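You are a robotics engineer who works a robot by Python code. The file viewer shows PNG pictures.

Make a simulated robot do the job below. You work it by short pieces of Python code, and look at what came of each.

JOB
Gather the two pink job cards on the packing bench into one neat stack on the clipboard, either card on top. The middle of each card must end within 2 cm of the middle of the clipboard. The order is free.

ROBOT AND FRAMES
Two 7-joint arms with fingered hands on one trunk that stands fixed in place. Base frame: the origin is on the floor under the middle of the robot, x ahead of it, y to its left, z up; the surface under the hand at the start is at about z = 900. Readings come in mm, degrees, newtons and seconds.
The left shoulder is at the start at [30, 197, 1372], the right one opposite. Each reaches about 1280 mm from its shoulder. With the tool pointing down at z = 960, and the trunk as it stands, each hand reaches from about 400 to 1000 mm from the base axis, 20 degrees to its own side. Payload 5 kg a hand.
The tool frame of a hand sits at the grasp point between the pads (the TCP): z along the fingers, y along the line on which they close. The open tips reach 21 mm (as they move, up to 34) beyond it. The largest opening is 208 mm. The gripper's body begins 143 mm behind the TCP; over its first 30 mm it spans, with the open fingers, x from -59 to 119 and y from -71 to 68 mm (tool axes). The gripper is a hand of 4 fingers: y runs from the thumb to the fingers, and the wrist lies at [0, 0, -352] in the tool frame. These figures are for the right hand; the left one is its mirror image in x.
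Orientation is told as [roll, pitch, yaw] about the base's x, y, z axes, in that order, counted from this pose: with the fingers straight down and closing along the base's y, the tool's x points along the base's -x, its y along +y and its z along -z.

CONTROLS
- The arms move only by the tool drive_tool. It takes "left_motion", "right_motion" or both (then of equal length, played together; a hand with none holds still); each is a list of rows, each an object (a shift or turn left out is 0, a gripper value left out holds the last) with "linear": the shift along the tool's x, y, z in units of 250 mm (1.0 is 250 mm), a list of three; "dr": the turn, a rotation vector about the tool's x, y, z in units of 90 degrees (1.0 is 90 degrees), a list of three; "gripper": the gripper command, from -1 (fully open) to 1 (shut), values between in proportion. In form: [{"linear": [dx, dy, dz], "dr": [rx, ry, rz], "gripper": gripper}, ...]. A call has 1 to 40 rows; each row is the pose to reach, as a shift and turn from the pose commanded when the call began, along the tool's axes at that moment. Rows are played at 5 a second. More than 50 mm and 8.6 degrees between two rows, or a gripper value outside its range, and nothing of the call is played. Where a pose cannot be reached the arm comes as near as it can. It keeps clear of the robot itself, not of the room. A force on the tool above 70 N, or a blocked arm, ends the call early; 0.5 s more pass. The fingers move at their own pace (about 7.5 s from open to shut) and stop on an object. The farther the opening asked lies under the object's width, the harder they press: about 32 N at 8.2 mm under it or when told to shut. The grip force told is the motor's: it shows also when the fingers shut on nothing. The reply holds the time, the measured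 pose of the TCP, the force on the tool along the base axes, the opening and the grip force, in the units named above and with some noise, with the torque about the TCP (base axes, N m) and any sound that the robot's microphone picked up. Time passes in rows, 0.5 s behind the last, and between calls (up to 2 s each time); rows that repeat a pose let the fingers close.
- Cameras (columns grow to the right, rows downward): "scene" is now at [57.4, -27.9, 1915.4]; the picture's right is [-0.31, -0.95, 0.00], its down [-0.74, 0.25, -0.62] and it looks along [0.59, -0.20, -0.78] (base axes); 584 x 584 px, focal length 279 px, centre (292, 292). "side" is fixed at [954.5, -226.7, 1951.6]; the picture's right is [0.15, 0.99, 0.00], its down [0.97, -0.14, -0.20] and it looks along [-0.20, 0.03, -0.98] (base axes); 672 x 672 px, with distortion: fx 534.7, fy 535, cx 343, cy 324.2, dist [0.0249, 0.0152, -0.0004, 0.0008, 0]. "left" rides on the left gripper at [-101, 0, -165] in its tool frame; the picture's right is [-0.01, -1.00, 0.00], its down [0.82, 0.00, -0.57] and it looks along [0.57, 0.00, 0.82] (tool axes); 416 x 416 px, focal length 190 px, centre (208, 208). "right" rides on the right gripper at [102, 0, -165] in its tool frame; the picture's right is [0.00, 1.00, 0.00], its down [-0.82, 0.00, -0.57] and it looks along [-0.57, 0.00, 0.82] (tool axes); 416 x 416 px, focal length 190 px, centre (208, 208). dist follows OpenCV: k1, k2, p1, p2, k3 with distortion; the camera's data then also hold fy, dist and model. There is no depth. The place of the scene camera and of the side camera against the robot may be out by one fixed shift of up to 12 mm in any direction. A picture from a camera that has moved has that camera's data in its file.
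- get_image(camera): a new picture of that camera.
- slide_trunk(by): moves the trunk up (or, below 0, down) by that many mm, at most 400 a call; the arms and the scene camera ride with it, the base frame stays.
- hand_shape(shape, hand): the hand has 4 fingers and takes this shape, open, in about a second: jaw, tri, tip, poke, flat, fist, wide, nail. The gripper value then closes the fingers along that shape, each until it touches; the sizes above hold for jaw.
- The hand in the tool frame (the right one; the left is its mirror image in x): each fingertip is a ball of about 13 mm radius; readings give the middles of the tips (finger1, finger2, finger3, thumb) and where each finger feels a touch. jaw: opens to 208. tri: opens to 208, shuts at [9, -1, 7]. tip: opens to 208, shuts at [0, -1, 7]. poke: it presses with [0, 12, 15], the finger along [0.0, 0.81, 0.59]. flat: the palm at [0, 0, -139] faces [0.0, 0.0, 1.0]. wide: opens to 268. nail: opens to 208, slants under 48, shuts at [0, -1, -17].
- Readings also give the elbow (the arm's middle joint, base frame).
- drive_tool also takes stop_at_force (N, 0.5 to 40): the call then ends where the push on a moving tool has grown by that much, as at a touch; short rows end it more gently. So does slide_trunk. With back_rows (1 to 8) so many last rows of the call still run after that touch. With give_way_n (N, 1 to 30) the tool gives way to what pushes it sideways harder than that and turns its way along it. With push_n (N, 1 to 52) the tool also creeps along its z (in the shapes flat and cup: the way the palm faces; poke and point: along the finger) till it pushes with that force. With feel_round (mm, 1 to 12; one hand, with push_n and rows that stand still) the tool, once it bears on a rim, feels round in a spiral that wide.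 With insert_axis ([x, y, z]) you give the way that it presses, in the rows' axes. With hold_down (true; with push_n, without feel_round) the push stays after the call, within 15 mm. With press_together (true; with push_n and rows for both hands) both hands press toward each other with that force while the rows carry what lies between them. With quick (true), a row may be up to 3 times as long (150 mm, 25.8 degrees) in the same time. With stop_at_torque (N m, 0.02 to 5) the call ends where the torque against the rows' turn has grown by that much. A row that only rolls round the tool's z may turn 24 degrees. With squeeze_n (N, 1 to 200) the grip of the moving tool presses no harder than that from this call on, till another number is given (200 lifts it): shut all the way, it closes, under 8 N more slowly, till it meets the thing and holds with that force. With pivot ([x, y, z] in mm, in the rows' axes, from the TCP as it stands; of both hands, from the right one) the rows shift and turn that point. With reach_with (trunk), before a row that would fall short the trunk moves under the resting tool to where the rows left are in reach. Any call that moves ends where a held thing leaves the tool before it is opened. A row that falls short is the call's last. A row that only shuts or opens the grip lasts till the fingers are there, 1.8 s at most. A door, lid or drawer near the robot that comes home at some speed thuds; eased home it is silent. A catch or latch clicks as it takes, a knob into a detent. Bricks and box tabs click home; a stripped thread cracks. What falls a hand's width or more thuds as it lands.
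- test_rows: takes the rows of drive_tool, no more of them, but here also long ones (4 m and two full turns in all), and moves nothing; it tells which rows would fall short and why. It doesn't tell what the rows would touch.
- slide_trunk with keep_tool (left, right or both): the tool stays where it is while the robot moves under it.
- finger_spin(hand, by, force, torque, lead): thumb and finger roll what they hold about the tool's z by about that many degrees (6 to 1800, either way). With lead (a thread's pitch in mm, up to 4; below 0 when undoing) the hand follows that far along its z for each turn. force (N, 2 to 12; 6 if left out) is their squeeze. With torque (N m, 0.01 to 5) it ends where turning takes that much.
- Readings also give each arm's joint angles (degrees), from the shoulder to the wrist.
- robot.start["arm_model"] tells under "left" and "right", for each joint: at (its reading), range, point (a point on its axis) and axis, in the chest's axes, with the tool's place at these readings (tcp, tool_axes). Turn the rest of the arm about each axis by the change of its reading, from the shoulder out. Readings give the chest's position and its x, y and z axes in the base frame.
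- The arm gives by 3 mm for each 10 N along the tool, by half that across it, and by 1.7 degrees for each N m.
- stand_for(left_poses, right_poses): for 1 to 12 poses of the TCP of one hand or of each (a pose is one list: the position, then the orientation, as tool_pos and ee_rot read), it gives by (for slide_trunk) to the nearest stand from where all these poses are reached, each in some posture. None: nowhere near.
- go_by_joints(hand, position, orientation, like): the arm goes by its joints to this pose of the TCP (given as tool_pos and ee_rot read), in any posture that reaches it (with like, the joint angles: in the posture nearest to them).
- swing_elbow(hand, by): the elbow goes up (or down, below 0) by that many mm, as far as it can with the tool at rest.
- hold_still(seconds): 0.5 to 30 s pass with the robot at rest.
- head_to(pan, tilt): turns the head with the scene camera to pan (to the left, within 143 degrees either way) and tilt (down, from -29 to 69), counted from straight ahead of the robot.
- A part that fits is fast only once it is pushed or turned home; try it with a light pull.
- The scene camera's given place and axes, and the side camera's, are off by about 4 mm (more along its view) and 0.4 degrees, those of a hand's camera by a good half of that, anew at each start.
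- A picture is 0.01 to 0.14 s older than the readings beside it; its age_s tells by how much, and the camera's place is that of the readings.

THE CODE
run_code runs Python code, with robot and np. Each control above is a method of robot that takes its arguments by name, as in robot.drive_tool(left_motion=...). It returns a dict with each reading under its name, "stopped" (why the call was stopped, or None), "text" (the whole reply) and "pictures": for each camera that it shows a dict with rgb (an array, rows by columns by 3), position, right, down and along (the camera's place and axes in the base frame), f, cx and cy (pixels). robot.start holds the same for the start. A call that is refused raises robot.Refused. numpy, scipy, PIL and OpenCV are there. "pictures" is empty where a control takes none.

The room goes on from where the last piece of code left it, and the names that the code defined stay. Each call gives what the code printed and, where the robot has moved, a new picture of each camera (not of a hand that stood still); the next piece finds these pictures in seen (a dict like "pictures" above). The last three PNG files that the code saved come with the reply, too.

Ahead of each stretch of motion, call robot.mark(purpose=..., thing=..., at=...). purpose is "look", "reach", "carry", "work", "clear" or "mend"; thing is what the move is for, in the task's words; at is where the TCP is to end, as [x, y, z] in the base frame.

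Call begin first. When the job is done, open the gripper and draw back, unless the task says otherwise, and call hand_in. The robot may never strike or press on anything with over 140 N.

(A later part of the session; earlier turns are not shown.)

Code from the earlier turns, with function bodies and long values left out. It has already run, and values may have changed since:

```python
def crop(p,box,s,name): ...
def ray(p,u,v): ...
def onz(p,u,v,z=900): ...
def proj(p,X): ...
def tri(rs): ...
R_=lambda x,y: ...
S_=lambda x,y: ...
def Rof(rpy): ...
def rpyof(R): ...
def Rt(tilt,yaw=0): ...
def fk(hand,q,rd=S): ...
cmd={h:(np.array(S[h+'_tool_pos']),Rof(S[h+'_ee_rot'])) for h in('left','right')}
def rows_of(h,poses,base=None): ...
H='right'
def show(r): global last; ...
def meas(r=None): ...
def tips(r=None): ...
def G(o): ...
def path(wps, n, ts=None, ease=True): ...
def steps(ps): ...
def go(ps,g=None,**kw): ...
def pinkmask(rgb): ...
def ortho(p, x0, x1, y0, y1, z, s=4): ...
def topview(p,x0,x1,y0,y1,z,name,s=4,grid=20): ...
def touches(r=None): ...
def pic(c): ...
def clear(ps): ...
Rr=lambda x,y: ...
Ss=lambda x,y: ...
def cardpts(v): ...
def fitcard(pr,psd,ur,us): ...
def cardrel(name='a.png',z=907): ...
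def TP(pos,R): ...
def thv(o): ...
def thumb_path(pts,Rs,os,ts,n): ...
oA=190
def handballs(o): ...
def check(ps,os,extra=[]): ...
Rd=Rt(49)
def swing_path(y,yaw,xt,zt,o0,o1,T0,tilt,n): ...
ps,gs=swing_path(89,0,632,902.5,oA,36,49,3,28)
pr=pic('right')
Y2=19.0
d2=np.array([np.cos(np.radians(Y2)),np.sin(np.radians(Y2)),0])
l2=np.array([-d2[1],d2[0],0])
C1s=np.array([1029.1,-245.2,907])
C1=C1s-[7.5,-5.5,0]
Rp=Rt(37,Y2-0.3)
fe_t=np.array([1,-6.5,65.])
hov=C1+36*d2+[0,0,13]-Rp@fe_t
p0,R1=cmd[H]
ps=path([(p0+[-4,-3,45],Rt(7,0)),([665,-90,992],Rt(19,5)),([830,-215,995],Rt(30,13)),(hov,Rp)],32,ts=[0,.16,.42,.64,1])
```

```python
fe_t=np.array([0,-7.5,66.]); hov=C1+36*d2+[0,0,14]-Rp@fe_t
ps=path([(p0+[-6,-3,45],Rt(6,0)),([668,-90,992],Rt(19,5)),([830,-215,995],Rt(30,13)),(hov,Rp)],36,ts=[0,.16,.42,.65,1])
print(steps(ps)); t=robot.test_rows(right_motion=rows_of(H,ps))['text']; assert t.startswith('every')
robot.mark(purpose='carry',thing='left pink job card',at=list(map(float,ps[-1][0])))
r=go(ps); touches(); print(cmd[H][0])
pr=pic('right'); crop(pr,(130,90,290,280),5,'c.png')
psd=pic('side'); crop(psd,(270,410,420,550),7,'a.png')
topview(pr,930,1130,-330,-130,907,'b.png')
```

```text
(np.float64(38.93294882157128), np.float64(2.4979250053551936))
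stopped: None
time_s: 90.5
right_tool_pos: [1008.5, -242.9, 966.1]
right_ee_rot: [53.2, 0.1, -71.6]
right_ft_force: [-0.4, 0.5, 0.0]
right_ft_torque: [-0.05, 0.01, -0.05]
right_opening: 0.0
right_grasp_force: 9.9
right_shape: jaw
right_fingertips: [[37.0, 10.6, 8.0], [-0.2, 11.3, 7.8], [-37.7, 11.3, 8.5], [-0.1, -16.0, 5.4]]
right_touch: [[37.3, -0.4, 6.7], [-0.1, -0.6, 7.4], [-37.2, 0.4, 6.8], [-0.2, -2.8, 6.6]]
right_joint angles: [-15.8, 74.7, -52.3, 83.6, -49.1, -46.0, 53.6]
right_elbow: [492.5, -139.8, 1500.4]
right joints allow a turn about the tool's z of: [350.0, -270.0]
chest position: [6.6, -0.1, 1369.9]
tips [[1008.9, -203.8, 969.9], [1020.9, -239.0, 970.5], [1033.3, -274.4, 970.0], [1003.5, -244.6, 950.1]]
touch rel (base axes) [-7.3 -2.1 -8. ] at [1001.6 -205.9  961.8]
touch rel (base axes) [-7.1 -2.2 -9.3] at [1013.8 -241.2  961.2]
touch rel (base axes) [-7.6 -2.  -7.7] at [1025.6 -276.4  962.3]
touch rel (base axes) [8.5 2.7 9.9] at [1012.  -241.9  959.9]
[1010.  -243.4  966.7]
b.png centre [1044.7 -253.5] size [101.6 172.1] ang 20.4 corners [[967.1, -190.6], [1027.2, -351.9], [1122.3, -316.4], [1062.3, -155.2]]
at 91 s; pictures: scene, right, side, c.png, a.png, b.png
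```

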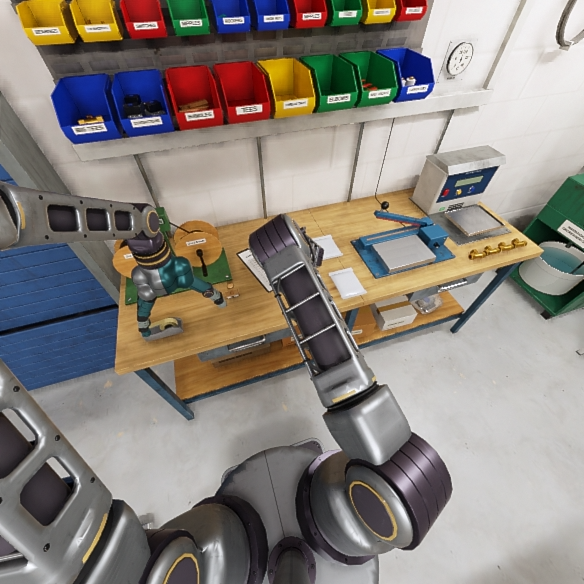

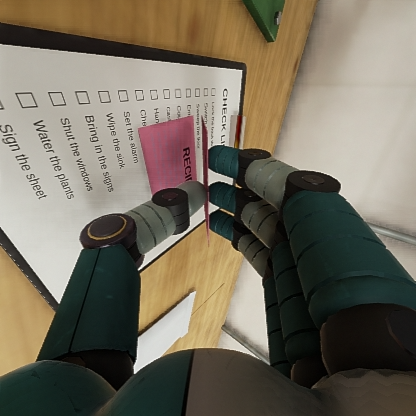

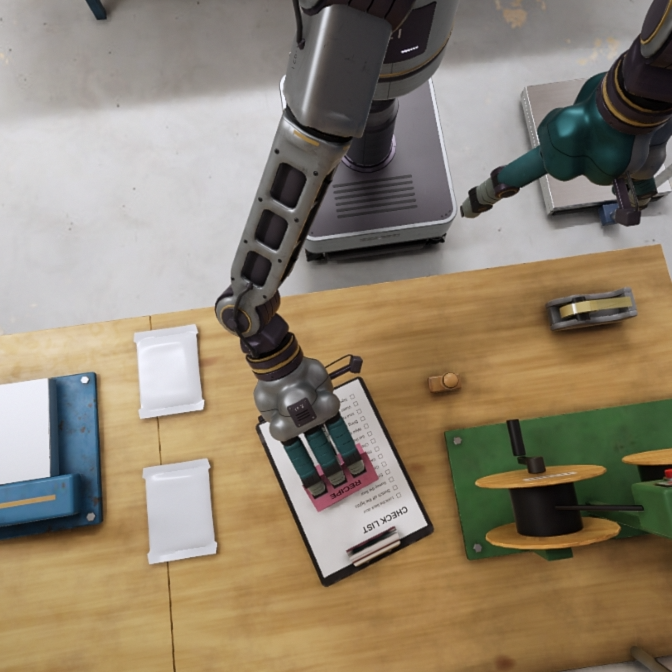

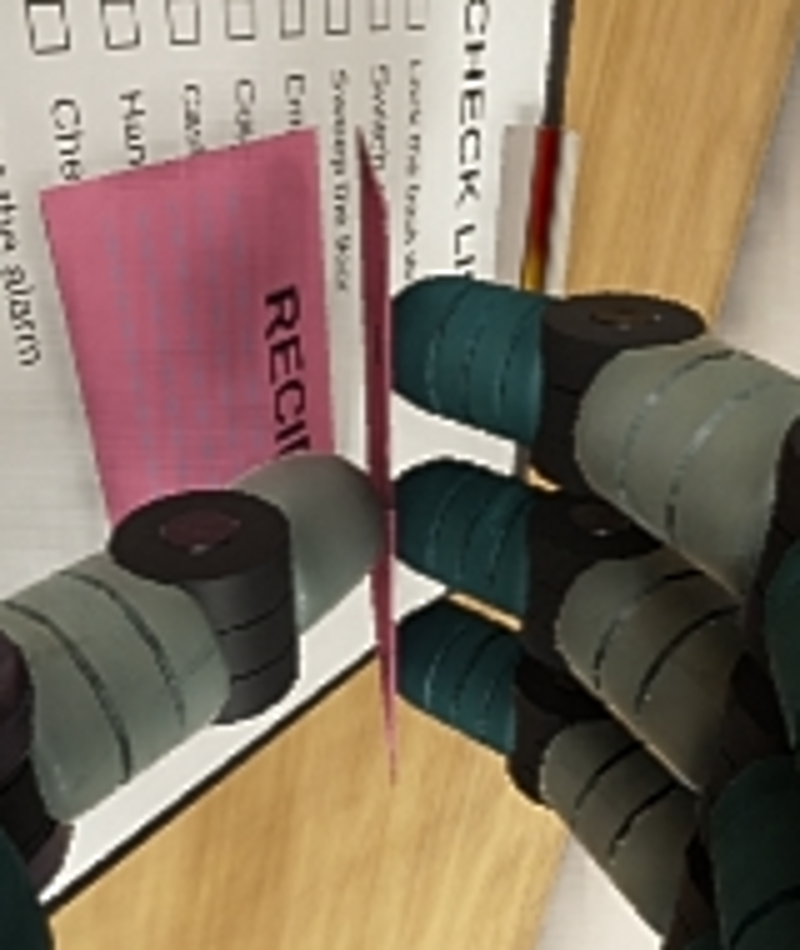

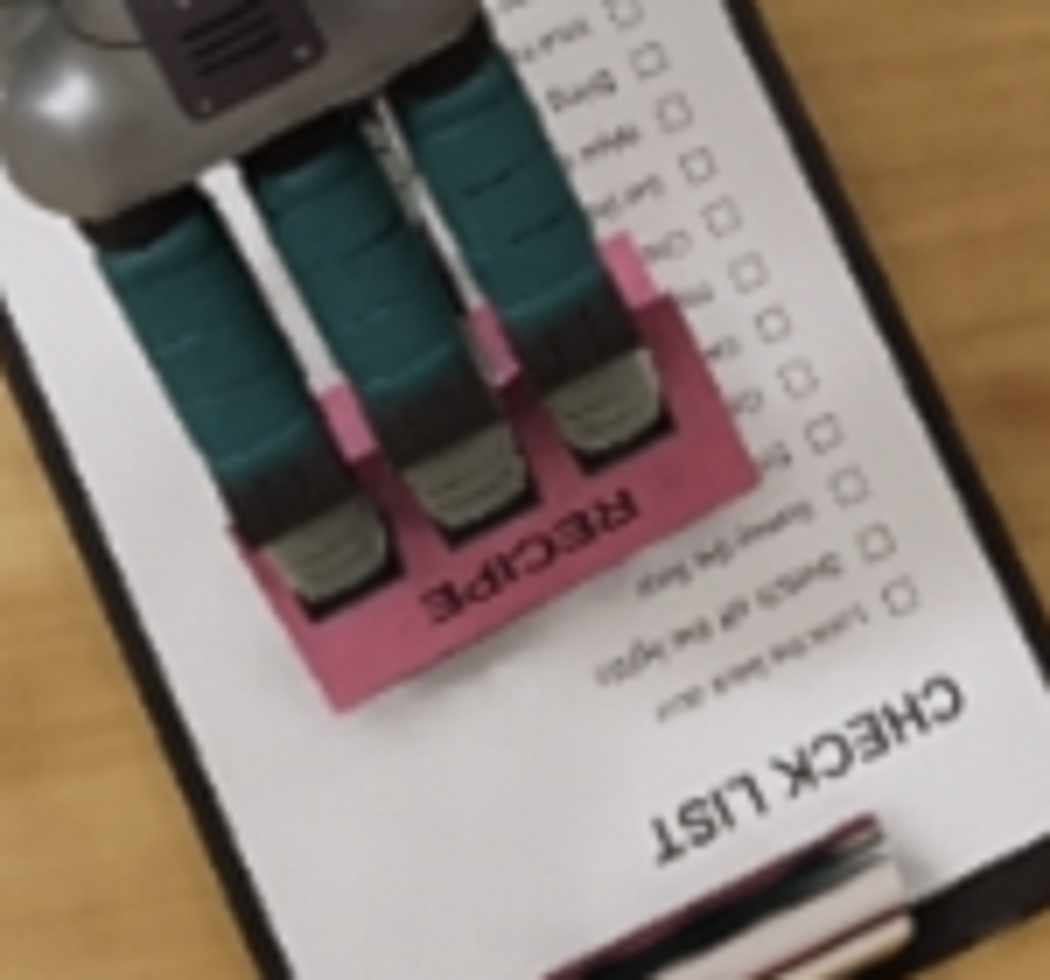

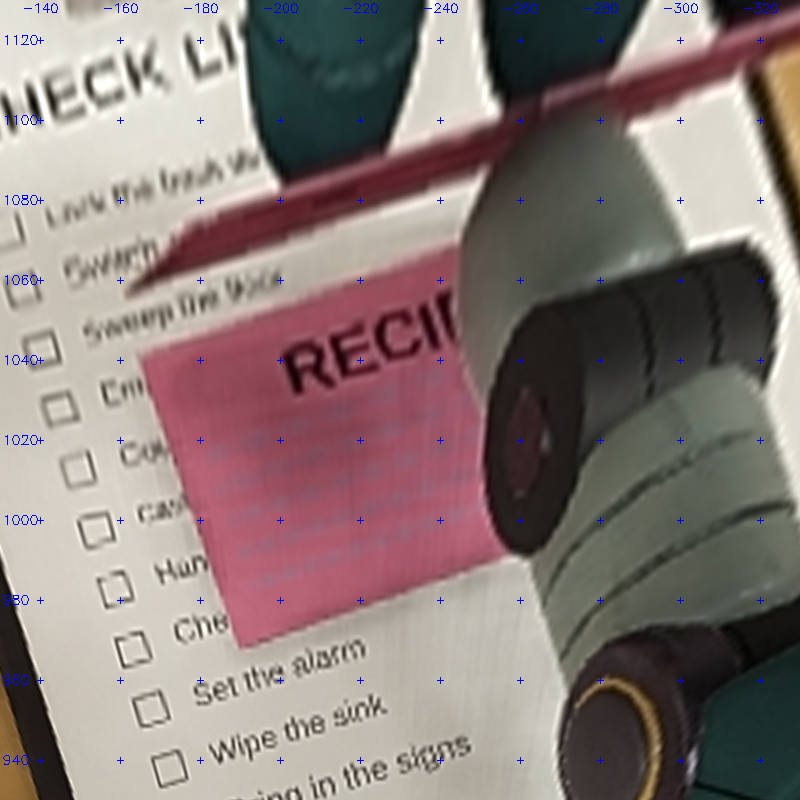

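```python
Q=fitcard(pr,psd,[(130+x/5,90+y/5) for x,y in [(359,125),(389,205),(393,783)]],[(270+x/7,410+y/7) for x,y in [(763,484),(671,293),(224,524),(339,716)]])
p,R=meas(); W=p+Q@R.T
fl=onz(psd,270+763/7,410+484/7,W[0][2]); fr=onz(psd,270+339/7,410+716/7,W[3][2])
d=(fl+fr)/2-C1s; e=fl-fr
print('far edge rel. first card middle: along',d@d2,'lat',d@l2,'yaw',np.degrees(np.arctan2(-e[0],e[1])))
def sr(x,y):
    o,dd=ray(psd,x,y); return o-[6,-6,0],dd
A_,e1=tri([ray(pr,130+359/5,90+125/5),sr(270+763/7,410+484/7)])
B_,e2=tri([ray(pr,130+316/5,90+127/5),sr(*proj(psd,[1044.5,-172.6,907]))])
N_,e3=tri([ray(pr,130+39/5,90+190/5),sr(*proj(psd,[972.3,-197.4,907]))])
print(A_,e1,B_,e2,N_,e3,A_-B_)
```

```text
in tool [[66.5, -3.7, 66.5], [66.5, 2.7, -9.4], [-60.5, 3.1, -9.3], [-60.5, -3.3, 66.7]] rot [ 4.8  0.1 -0.2] side bias [ 6.3 -8.4] res 0.6491461005189194
far edge [1035.9 -163.6  923.4] [1076.4 -284.   923.4]
far edge rel. clipboard (along, lateral, up) 31.49246444097272 -3.0977062915211584 19.433702934331905
far edge rel. first card middle: along 36.17825773209295 lat 1.679412206772867 yaw 19.090871850081932
[1036.1 -165.   923.2] [1.4, 1.4] [1038.2 -165.8  909.1] [0.9, 0.9] [ 966.3 -190.5  908.7] [0.9, 0.9] [-2.1  0.7 14. ]
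at 91 s; pictures: none, as the robot has not moved
```

```python
p0,R1=cmd[H]
ps=path([(p0-1.5*l2+[0,0,-8.5],R1)],4)
robot.mark(purpose='carry',thing='left pink job card',at=list(map(float,ps[-1][0])))
r=go(ps); touches()
crop(pic('right'),(130,90,290,280),5,'b.png')
assert 'right_touch' in r
t0=cmd[H][0]+R1@thv(0)
ah=[(56.5,30.6,6),(57,31,13),(59.5,32.5,14),(63,34.5,14),(67,36.3,14),(71,36.5,14),(75,34.5,14),(78.5,31,14),(82,27,14),(86,23.5,14),(90,21.5,14),(95,21,14),(102,22,14),(109,26,14),(114,32,14)]
ps=[(t0-(a-56.5)*d2+[0,0,h-30.6]-R1@thv(o),R1) for a,h,o in ah]
robot.mark(purpose='clear',thing='left pink job card',at=list(map(float,ps[-1][0])))
r=go(ps,G(14)); touches()
pr=pic('right'); crop(pr,(130,90,290,280),5,'c.png')
cardrel(z=909)
```

```text
stopped: None
time_s: 91.5
right_tool_pos: [1011.3, -244.4, 958.6]
right_ee_rot: [53.2, 0.1, -71.5]
right_ft_force: [0.4, -0.5, -0.5]
right_ft_torque: [-0.04, 0.02, 0.0]
right_opening: 0.0
right_grasp_force: 9.9
right_shape: jaw
right_fingertips: [[37.0, 10.6, 8.0], [-0.2, 11.3, 7.8], [-37.7, 11.3, 8.5], [-0.1, -16.0, 5.4]]
right_touch: [[36.6, -0.6, 7.1], [-0.7, -0.9, 7.6], [-37.0, -0.1, 6.8], [0.0, -2.4, 5.9]]
right_joint angles: [-15.1, 75.4, -52.0, 82.6, -49.0, -45.9, 53.5]
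right_elbow: [490.6, -147.5, 1491.7]
right joints allow a turn about the tool's z of: [350.0, -270.0]
chest position: [6.7, -0.2, 1369.9]
tips [[1011.7, -205.3, 962.4], [1023.7, -240.5, 963.0], [1036.1, -275.9, 962.5], [1006.3, -246.1, 942.6]]
touch rel (base axes) [-6.9 -2.7 -8.4] at [1004.7 -208.   953.9]
touch rel (base axes) [-6.9 -2.8 -9.6] at [1016.8 -243.3  953.3]
touch rel (base axes) [-8.  -1.9 -8.1] at [1028.1 -277.8  954.4]
touch rel (base axes) [ 8.1  2.8 10.6] at [1014.4 -243.3  953.1]
stopped: None
time_s: 95.0
right_tool_pos: [959.4, -260.5, 964.9]
right_ee_rot: [53.2, 0.1, -71.1]
right_ft_force: [-0.6, 0.9, 0.0]
right_ft_torque: [-0.01, -0.02, -0.01]
right_opening: 13.6
right_grasp_force: 0.0
right_shape: jaw
right_fingertips: [[37.3, 20.8, 9.7], [0.7, 18.6, 8.7], [-36.5, 20.1, 7.3], [0.0, -22.0, 5.5]]
right_joint angles: [-16.3, 72.5, -53.0, 91.9, -46.8, -51.2, 47.5]
right_elbow: [485.5, -149.0, 1519.0]
right joints allow a turn about the tool's z of: [350.0, -260.0]
chest position: [6.9, 0.4, 1371.0]
tips [[966.5, -218.7, 975.8], [976.3, -254.0, 974.6], [988.2, -289.3, 976.6], [951.1, -263.3, 944.0]]
a.png centre [1037.4 -241.9] size [ 91.7 131.2] ang 16.3 corners [[975.0, -191.7], [1011.8, -317.7], [1099.8, -292.0], [1063.0, -166.1]]
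rel. clipboard middle: along 4.7 lateral -5.3
at 95 s; pictures: scene, right, side, b.png, c.png, a.png
```

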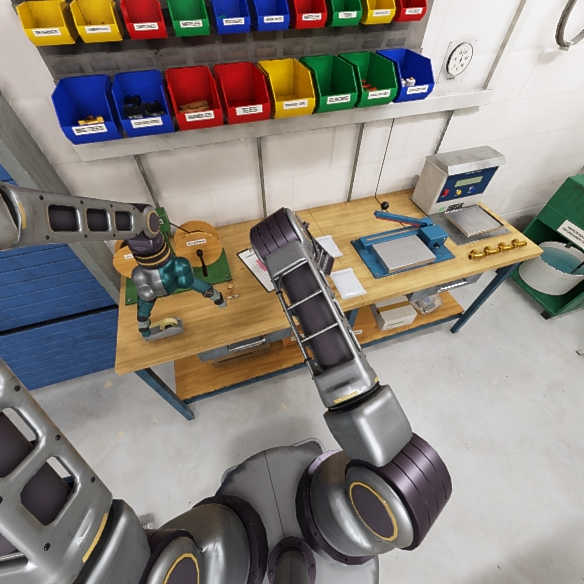

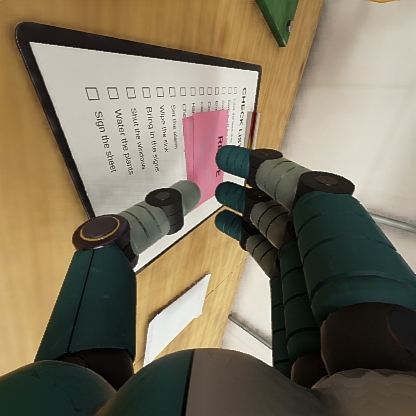

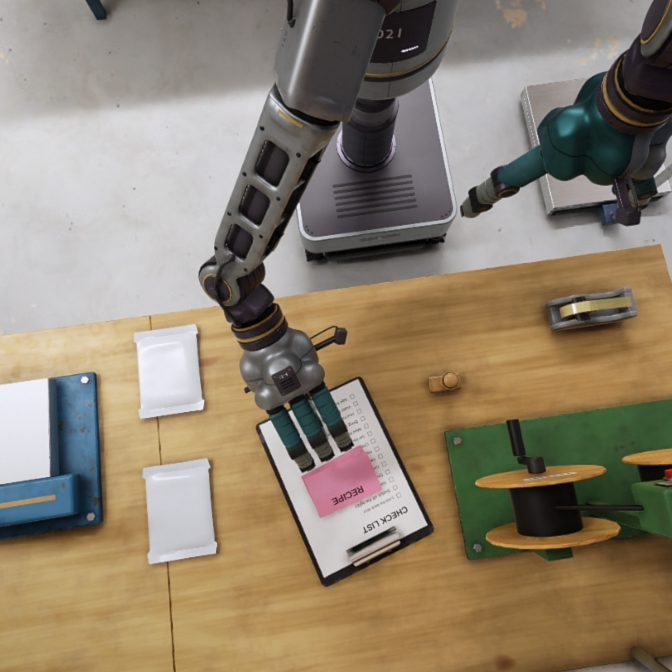

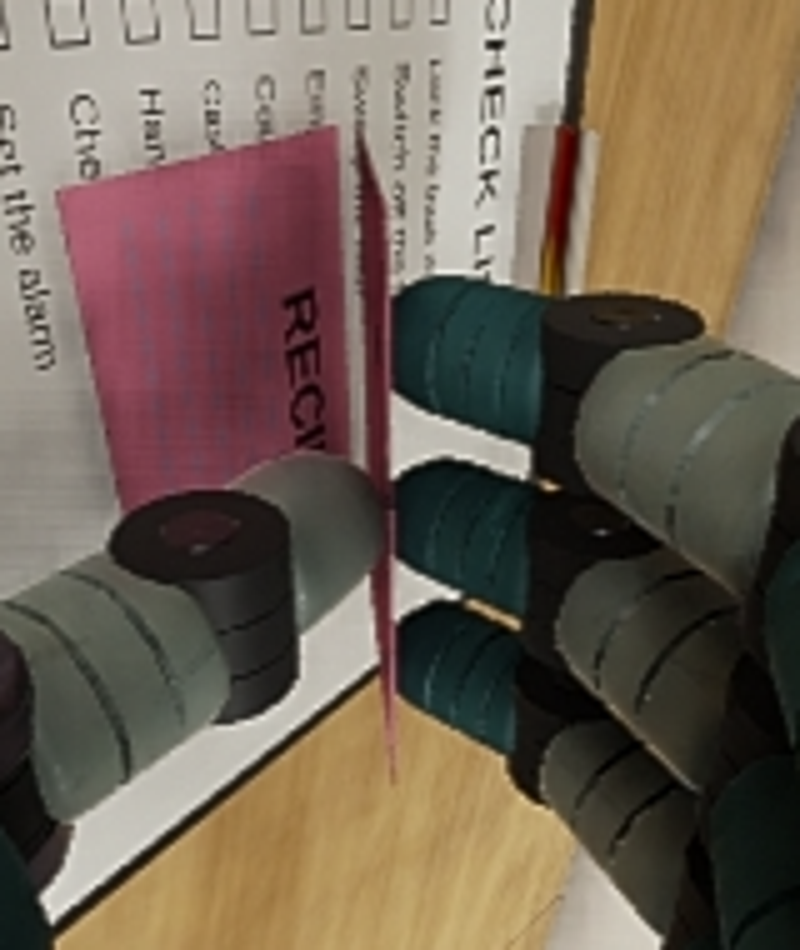

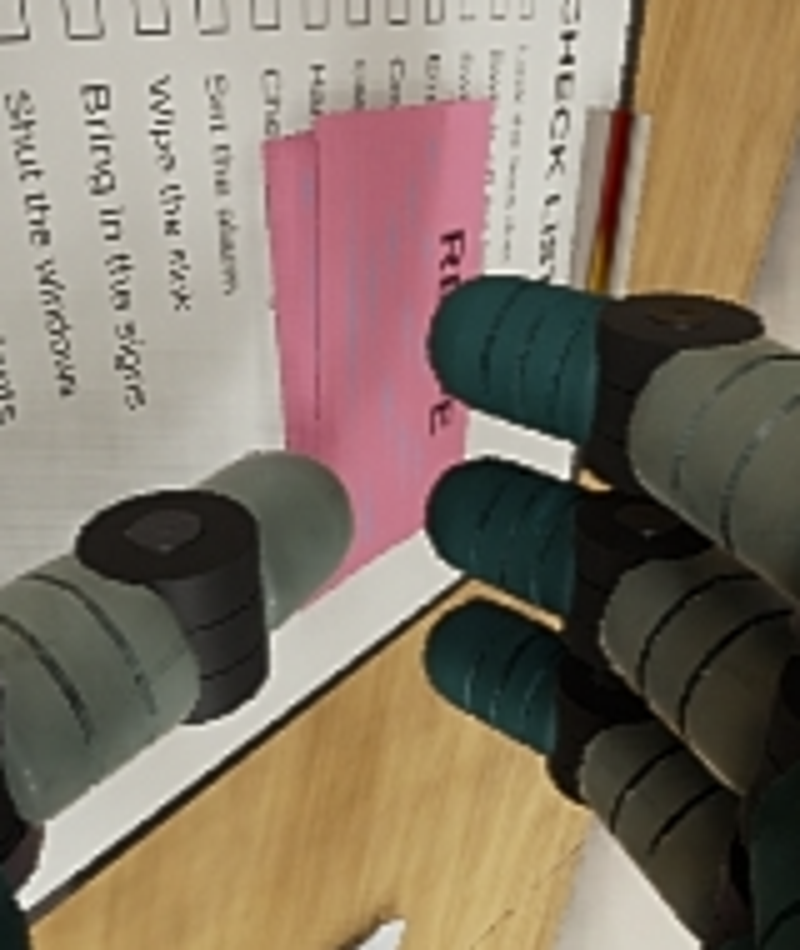

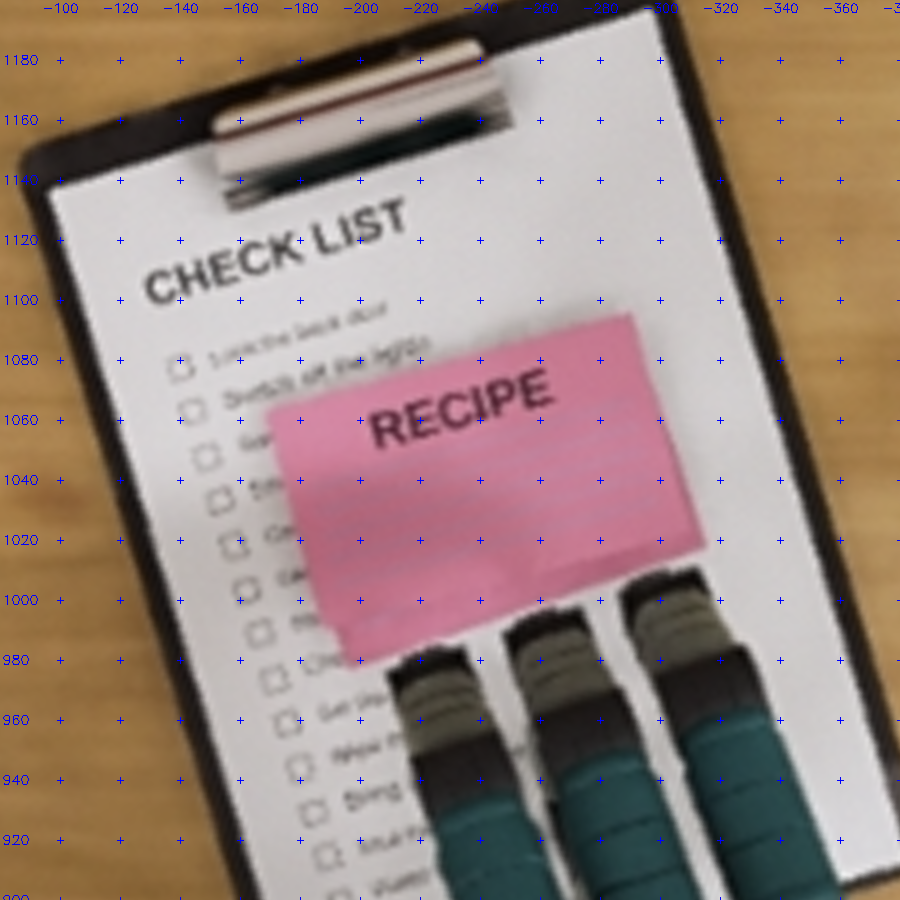

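```python
t0=cmd[H][0]+cmd[H][1]@thv(14)
n=18; os=np.clip(14+np.arange(1,n+1)*5.5,0,96)
ps,gs=thumb_path([t0,[1020,-232,952],[1083,-205.5,938],[1086,-204.8,923]],[(37,Y2-.3),(40,17),(43,15),(43,15)],os,[0,.42,.8,1],n)
print(steps(ps)); t=robot.test_rows(right_motion=rows_of(H,ps))['text']; print(t); assert t.startswith('every')
robot.mark(purpose='reach',thing='top pink job card',at=list(map(float,ps[-1][0])))
r=go(ps,gs); touches()
topview(pic('right'),930,1130,-330,-130,911,'b.png')
```

```text
(np.float64(14.818133839555662), np.float64(0.6917599327772956))
every row is in reach
right fingertips at the last pose, as now bent (base frame): [[1132.0, -153.0, 982.0], [1141.0, -189.0, 982.0], [1151.0, -225.0, 983.0], [1112.0, -197.0, 953.0]]
stopped: None
time_s: 99.1
right_tool_pos: [1123.9, -194.7, 973.4]
right_ee_rot: [47.3, 0.3, -75.0]
right_ft_force: [-0.4, 0.5, -0.2]
right_ft_torque: [-0.03, 0.0, -0.02]
right_opening: 94.3
right_grasp_force: 0.0
right_shape: jaw
right_fingertips: [[37.2, 59.6, 8.7], [-0.2, 59.9, 7.8], [-36.8, 59.9, 8.8], [-0.3, -63.2, 6.3]]
right_joint angles: [-13.1, 81.9, -52.3, 55.2, -78.5, -30.4, 94.0]
right_elbow: [503.5, -141.2, 1439.6]
right joints allow a turn about the tool's z of: [70.0, -300.0]
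chest position: [7.9, -1.0, 1371.7]
tips [[1159.5, -146.8, 1011.5], [1168.8, -183.1, 1012.1], [1179.0, -218.3, 1011.3], [1087.0, -204.6, 922.7]]
b.png centre [1029.7 -234.3] size [ 88.2 127.8] ang 15.2 corners [[970.3, -184.3], [1003.9, -307.6], [1089.0, -284.4], [1055.4, -161.1]]
at 99 s; pictures: scene, right, side, b.png
```

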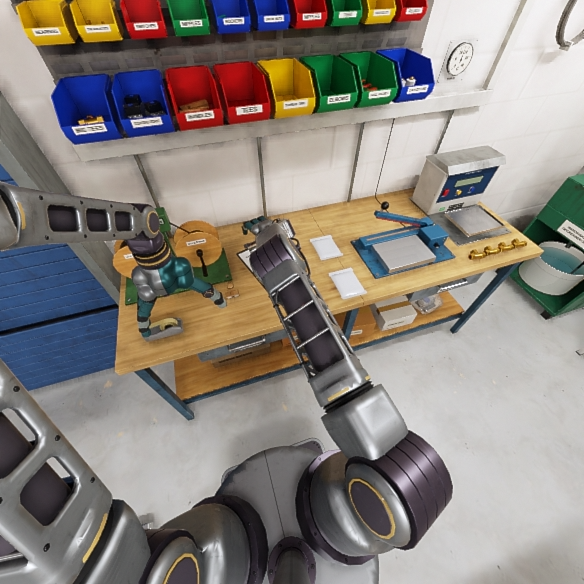

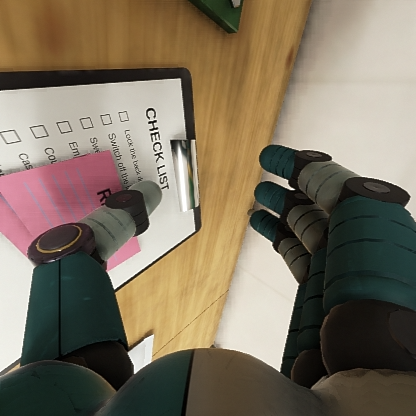

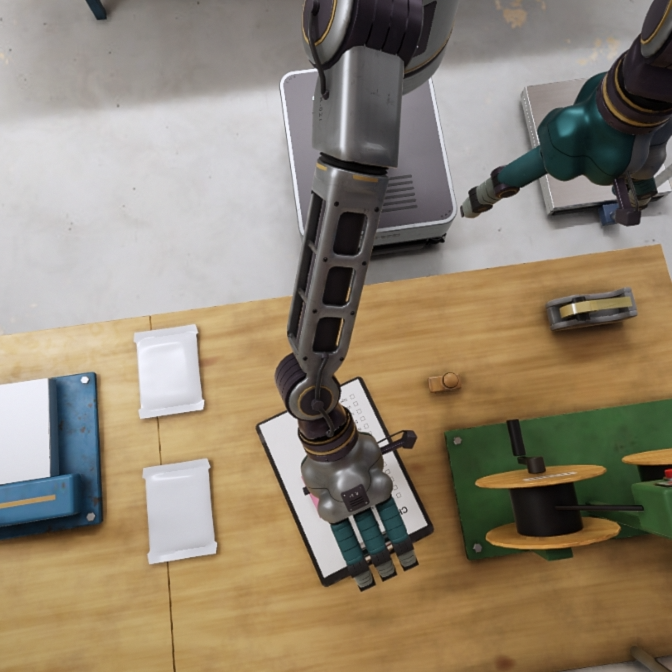

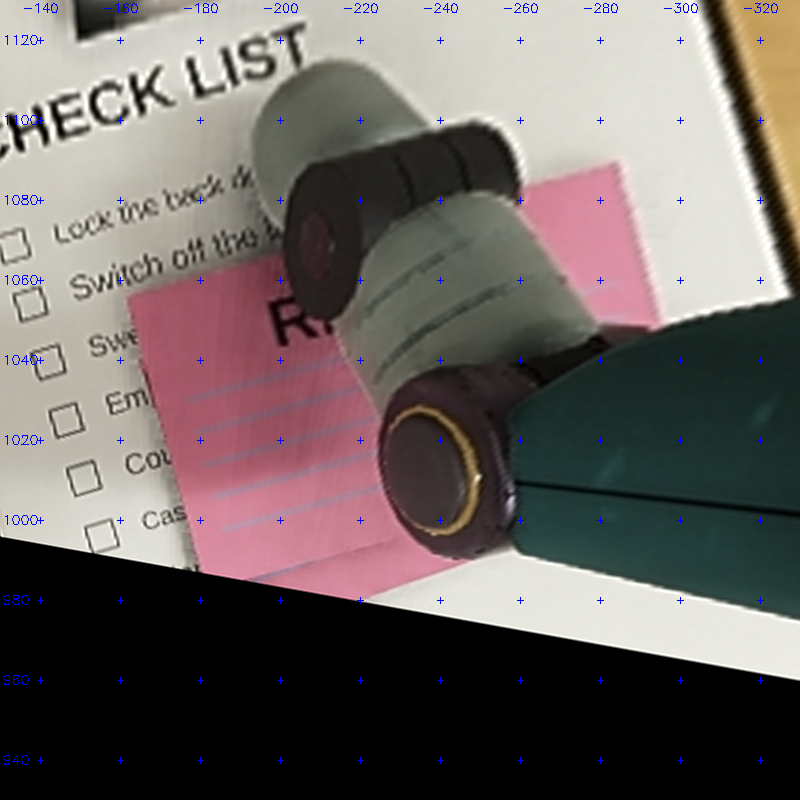

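```python
p0,R1=cmd[H]
dn=-np.array([np.cos(np.radians(13)),np.sin(np.radians(13)),0])
ps=path([(p0+18*dn+[0,0,.7],R1)],7)
robot.mark(purpose='work',thing='top pink job card',at=list(map(float,ps[-1][0])))
r=go(ps); touches()
pr=pic('right'); topview(pr,930,1130,-330,-130,911,'b.png'); crop(pr,(0,130,170,290),6,'c.png')
cardrel(z=909)
```

```text
stopped: None
time_s: 100.9
right_tool_pos: [1104.5, -199.2, 975.1]
right_ee_rot: [47.3, 0.3, -75.0]
right_ft_force: [-0.3, 0.2, -0.1]
right_ft_torque: [0.02, -0.01, 0.05]
right_opening: 94.4
right_grasp_force: 0.0
right_shape: jaw
right_fingertips: [[37.2, 59.6, 8.7], [-0.2, 59.9, 7.8], [-36.8, 59.9, 8.8], [-0.3, -63.2, 6.3]]
right_joint angles: [-14.3, 79.6, -51.0, 60.8, -74.4, -30.5, 87.1]
right_elbow: [496.8, -138.1, 1457.5]
right joints allow a turn about the tool's z of: [80.0, -290.0]
chest position: [7.9, -1.0, 1371.7]
tips [[1140.1, -151.3, 1013.2], [1149.4, -187.6, 1013.8], [1159.6, -222.8, 1013.0], [1067.6, -209.1, 924.4]]
b.png centre [1028.6 -234.3] size [ 89.4 126.9] ang 15.9 corners [[968.2, -185.5], [1003.0, -307.6], [1088.9, -283.1], [1054.1, -161.0]]
a.png centre [1071.  -285.2] size [90.7 44.3] ang 55.3 corners [[1027.0, -309.9], [1063.4, -335.1], [1115.0, -260.5], [1078.6, -235.3]]
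rel. clipboard middle: along 24.4 lateral -56.4
at 101 s; pictures: scene, right, side, b.png, c.png, a.png
```

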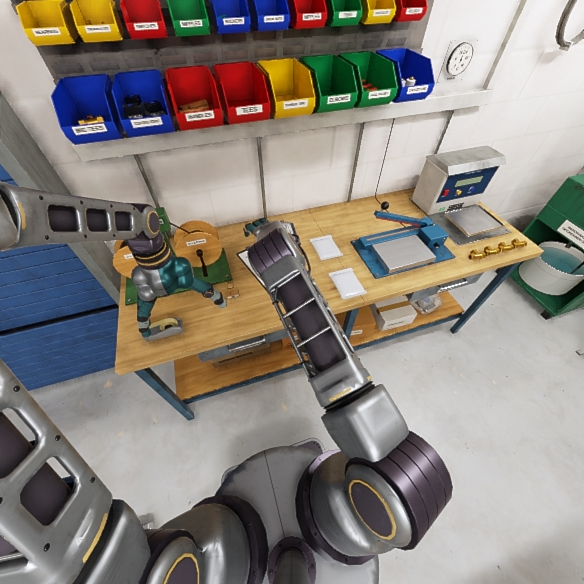

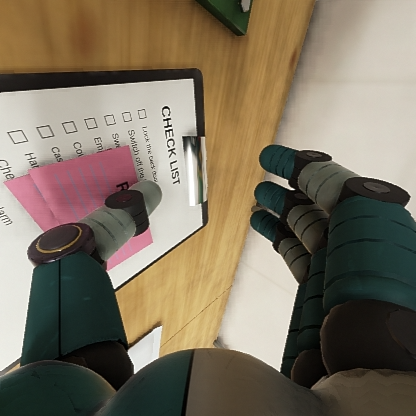

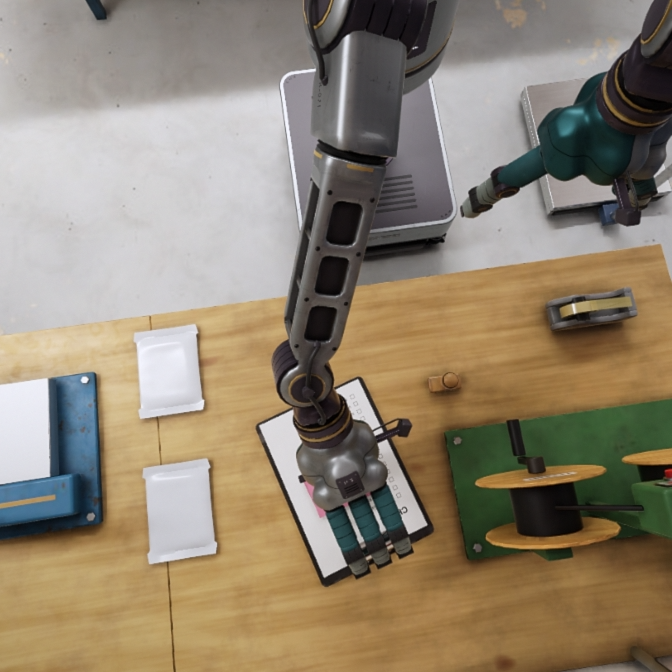

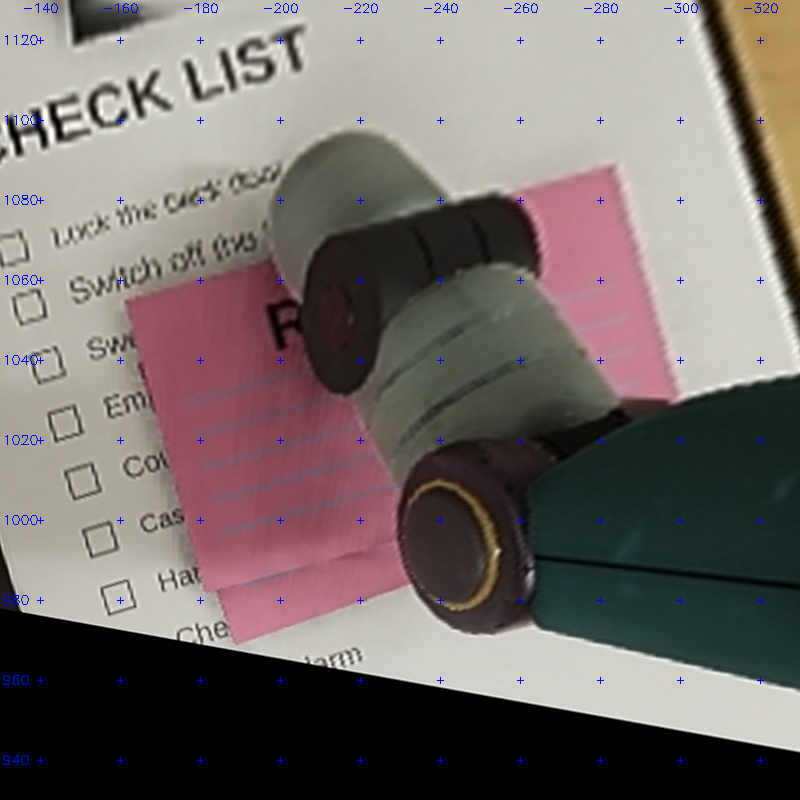

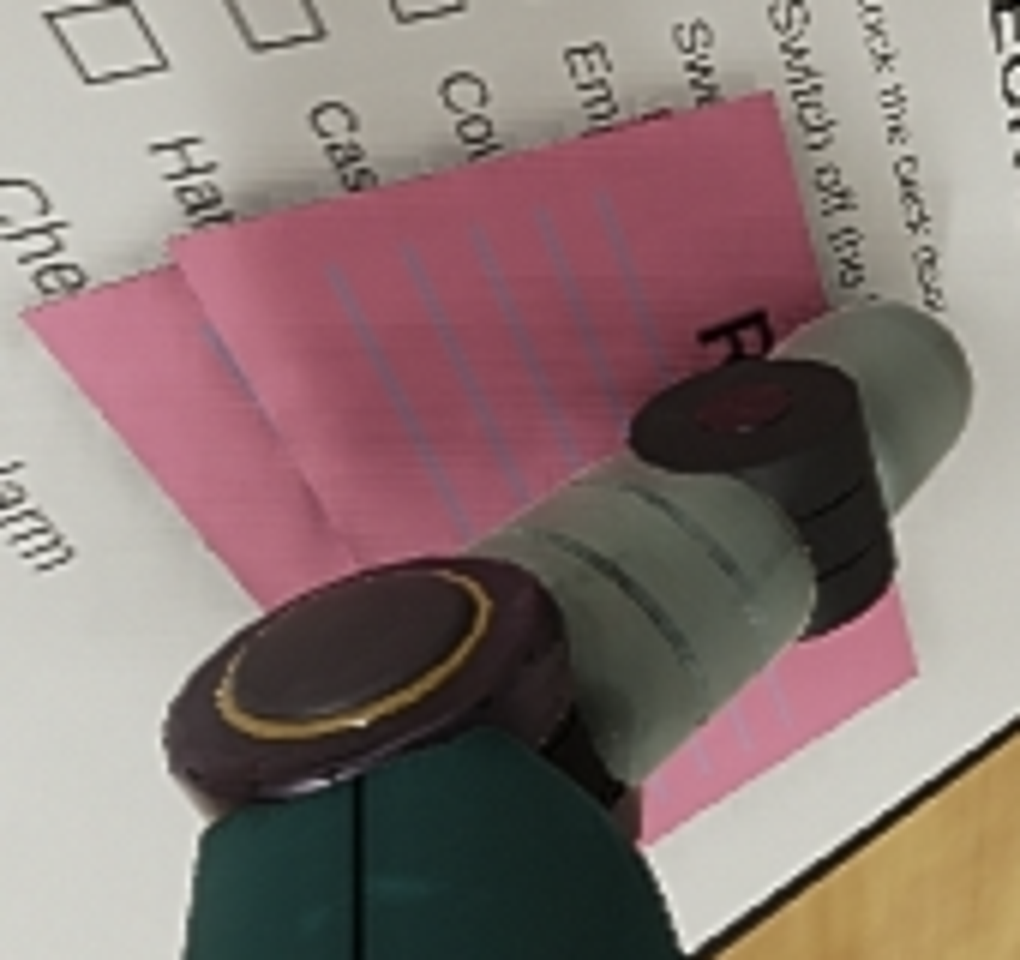

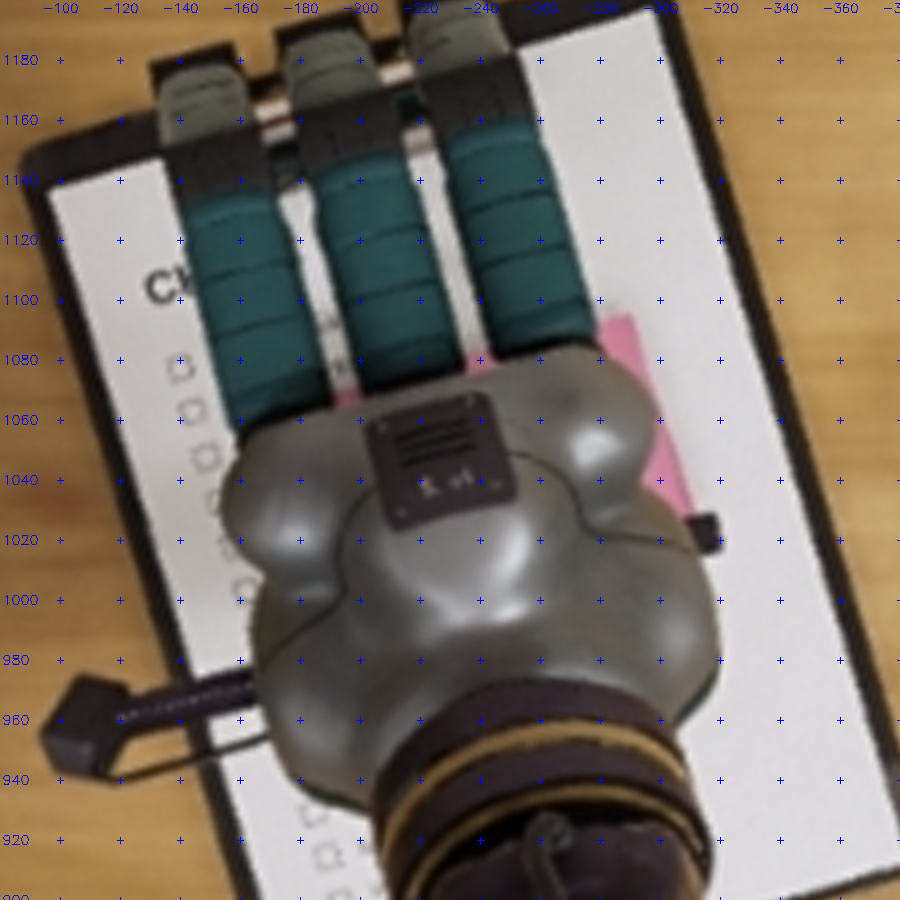

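```python
p0,R1=cmd[H]
ps=[(p0+a*dn+[0,0,z],R1) for a,z in [(1,-1.2),(3.5,-1.8),(6.5,-1.8),(8.5,-1.8),(9.5,-1.8)]]
robot.mark(purpose='work',thing='top pink job card',at=list(map(float,ps[-1][0])))
r=go(ps); touches()
pr=pic('right'); topview(pr,930,1130,-330,-130,910,'b.png'); crop(pr,(0,130,170,290),6,'c.png')
cardrel(z=909)
```

```text
stopped: None
time_s: 102.3
right_tool_pos: [1094.6, -199.4, 972.3]
right_ee_rot: [47.3, 0.3, -75.0]
right_ft_force: [0.0, -0.6, 0.5]
right_ft_torque: [0.03, -0.07, 0.01]
right_opening: 94.4
right_grasp_force: 0.1
right_shape: jaw
right_fingertips: [[37.2, 59.6, 8.7], [-0.2, 59.9, 7.8], [-36.8, 59.9, 8.8], [-0.3, -63.2, 6.3]]
right_joint angles: [-14.8, 78.8, -50.5, 63.3, -72.2, -30.6, 83.9]
right_elbow: [497.1, -139.4, 1466.7]
right joints allow a turn about the tool's z of: [90.0, -290.0]
chest position: [7.8, -1.0, 1371.7]
tips [[1130.2, -151.5, 1010.4], [1139.5, -187.8, 1011.0], [1149.7, -223.0, 1010.2], [1057.7, -209.3, 921.6]]
b.png centre [1029.  -241.3] size [ 89.2 135.1] ang 22.6 corners [[961.9, -196.0], [1013.7, -320.8], [1096.1, -286.6], [1044.2, -161.8]]
a.png centre [1065.3 -264.9] size [131.9  65.3] ang 72.0 corners [[1013.8, -317.5], [1075.9, -337.8], [1116.7, -212.4], [1054.6, -192.1]]
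rel. clipboard middle: along 24.7 lateral -35.3
at 102 s; pictures: scene, right, side, b.png, c.png, a.png
```

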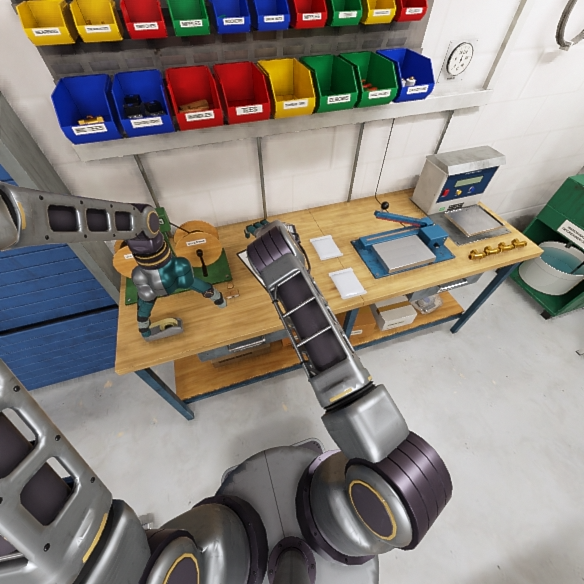

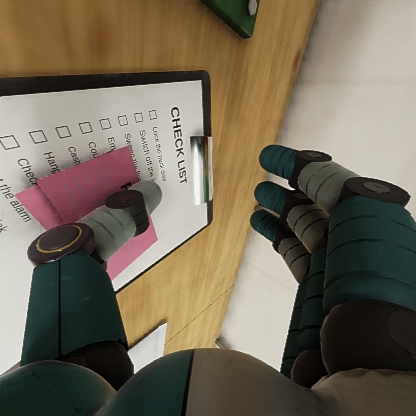

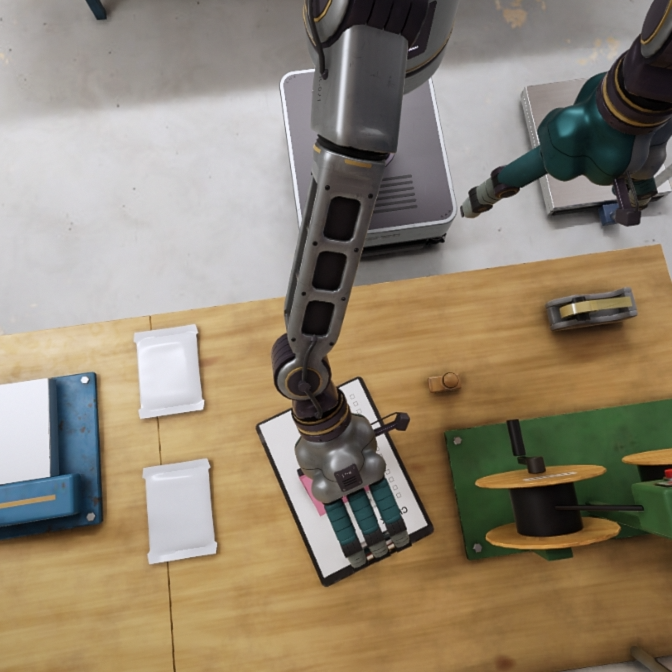

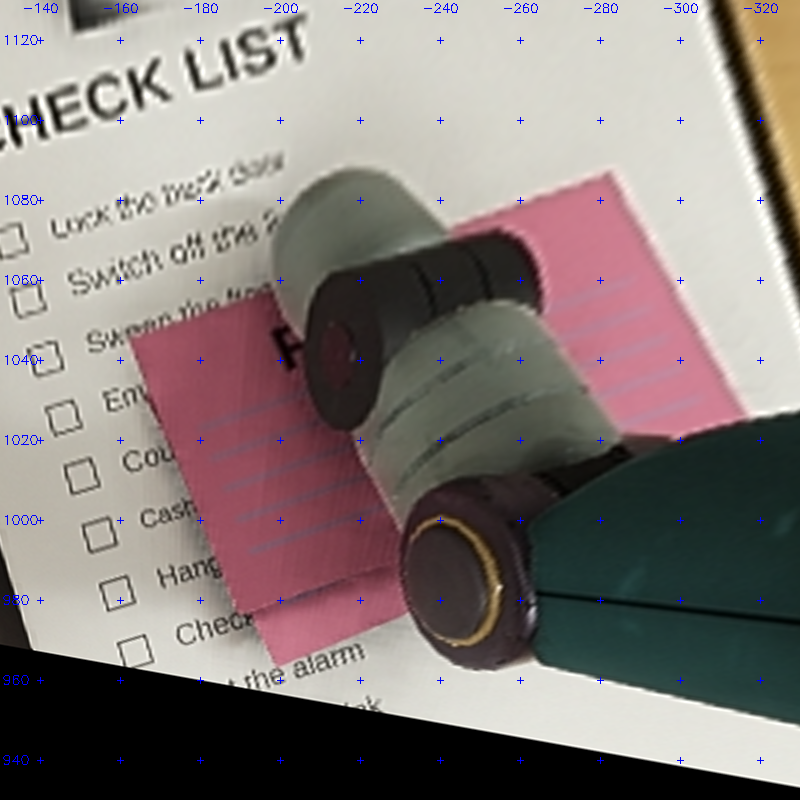

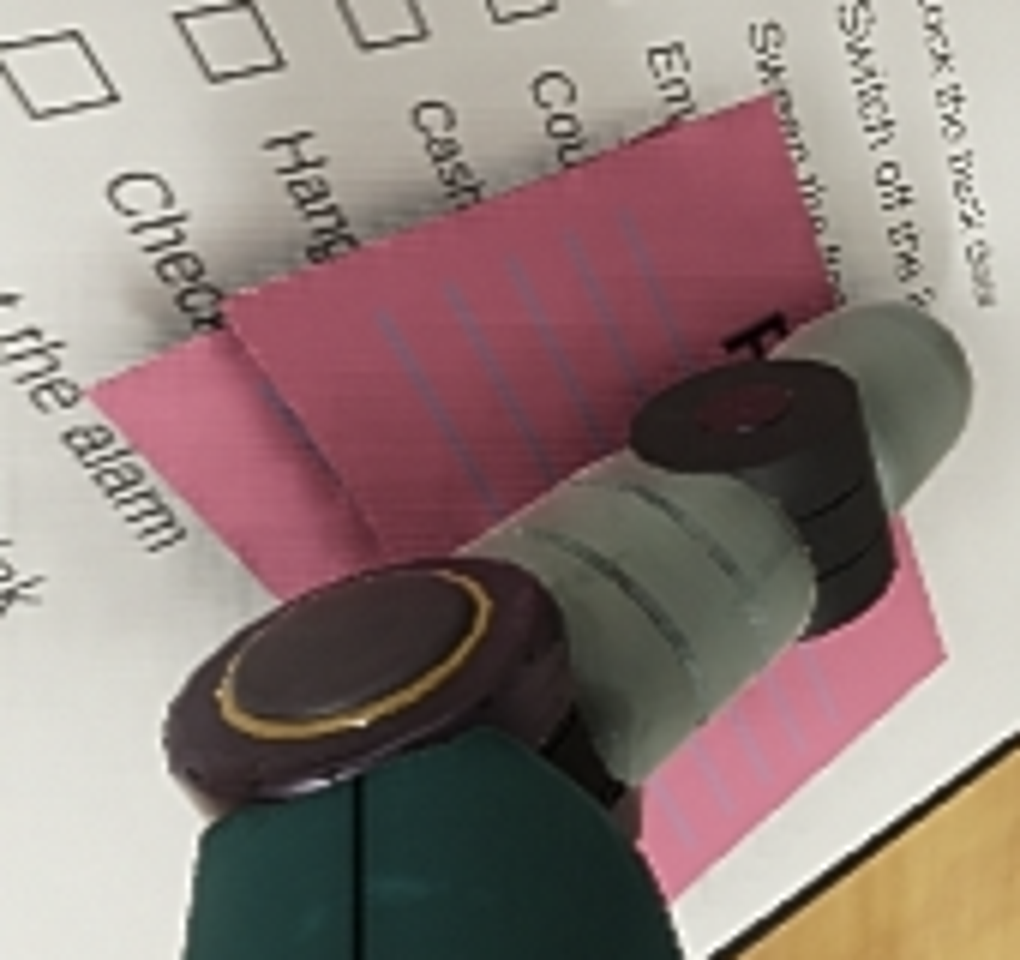

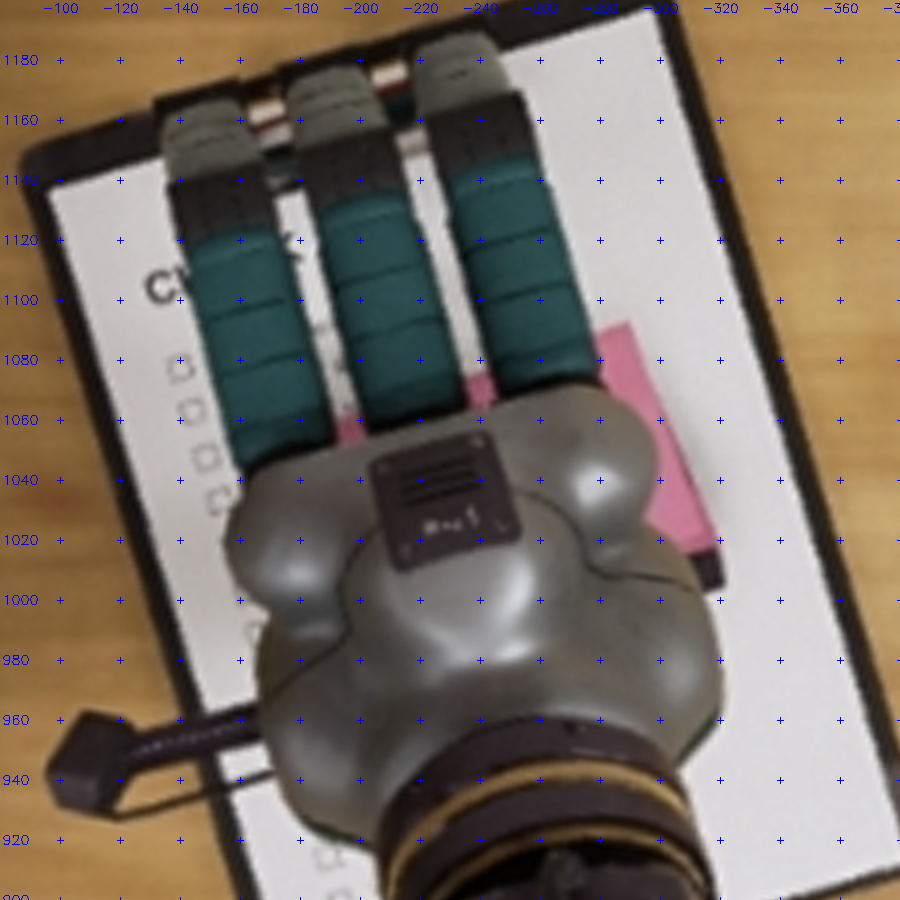

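```python
p0,R1=cmd[H]
ps=[(p0+[0,0,z],R1) for z in (2,5,8,10)]
robot.mark(purpose='clear',thing='top pink job card',at=list(map(float,ps[-1][0])))
r=go(ps); touches()
pr=pic('right'); topview(pr,930,1130,-330,-130,910,'b.png'); crop(pr,(0,130,170,290),6,'c.png')
cardrel(z=909)
```

```text
stopped: None
time_s: 103.5
right_tool_pos: [1095.9, -199.1, 981.4]
right_ee_rot: [47.3, 0.3, -75.0]
right_ft_force: [0.0, -0.1, -0.7]
right_ft_torque: [0.05, -0.03, 0.01]
right_opening: 94.4
right_grasp_force: 0.0
right_shape: jaw
right_fingertips: [[37.2, 59.6, 8.7], [-0.2, 59.9, 7.8], [-36.8, 59.9, 8.8], [-0.3, -63.2, 6.3]]
right_joint angles: [-15.2, 78.1, -50.6, 63.8, -73.0, -30.7, 84.6]
right_elbow: [496.2, -136.7, 1470.2]
right joints allow a turn about the tool's z of: [90.0, -290.0]
chest position: [7.8, -0.9, 1371.7]
tips [[1131.5, -151.2, 1019.5], [1140.8, -187.5, 1020.1], [1151.0, -222.7, 1019.3], [1059.0, -209.0, 930.7]]
b.png centre [1024.7 -237.8] size [ 90.8 128.7] ang 19.1 corners [[960.8, -191.8], [1002.9, -313.5], [1088.6, -283.8], [1046.6, -162.2]]
a.png centre [1066.1 -264.9] size [129.6  63.9] ang 71.4 corners [[1015.1, -316.1], [1075.6, -336.5], [1117.1, -213.7], [1056.5, -193.3]]
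rel. clipboard middle: along 25.5 lateral -35.5
at 104 s; pictures: scene, right, side, b.png, c.png, a.png
```

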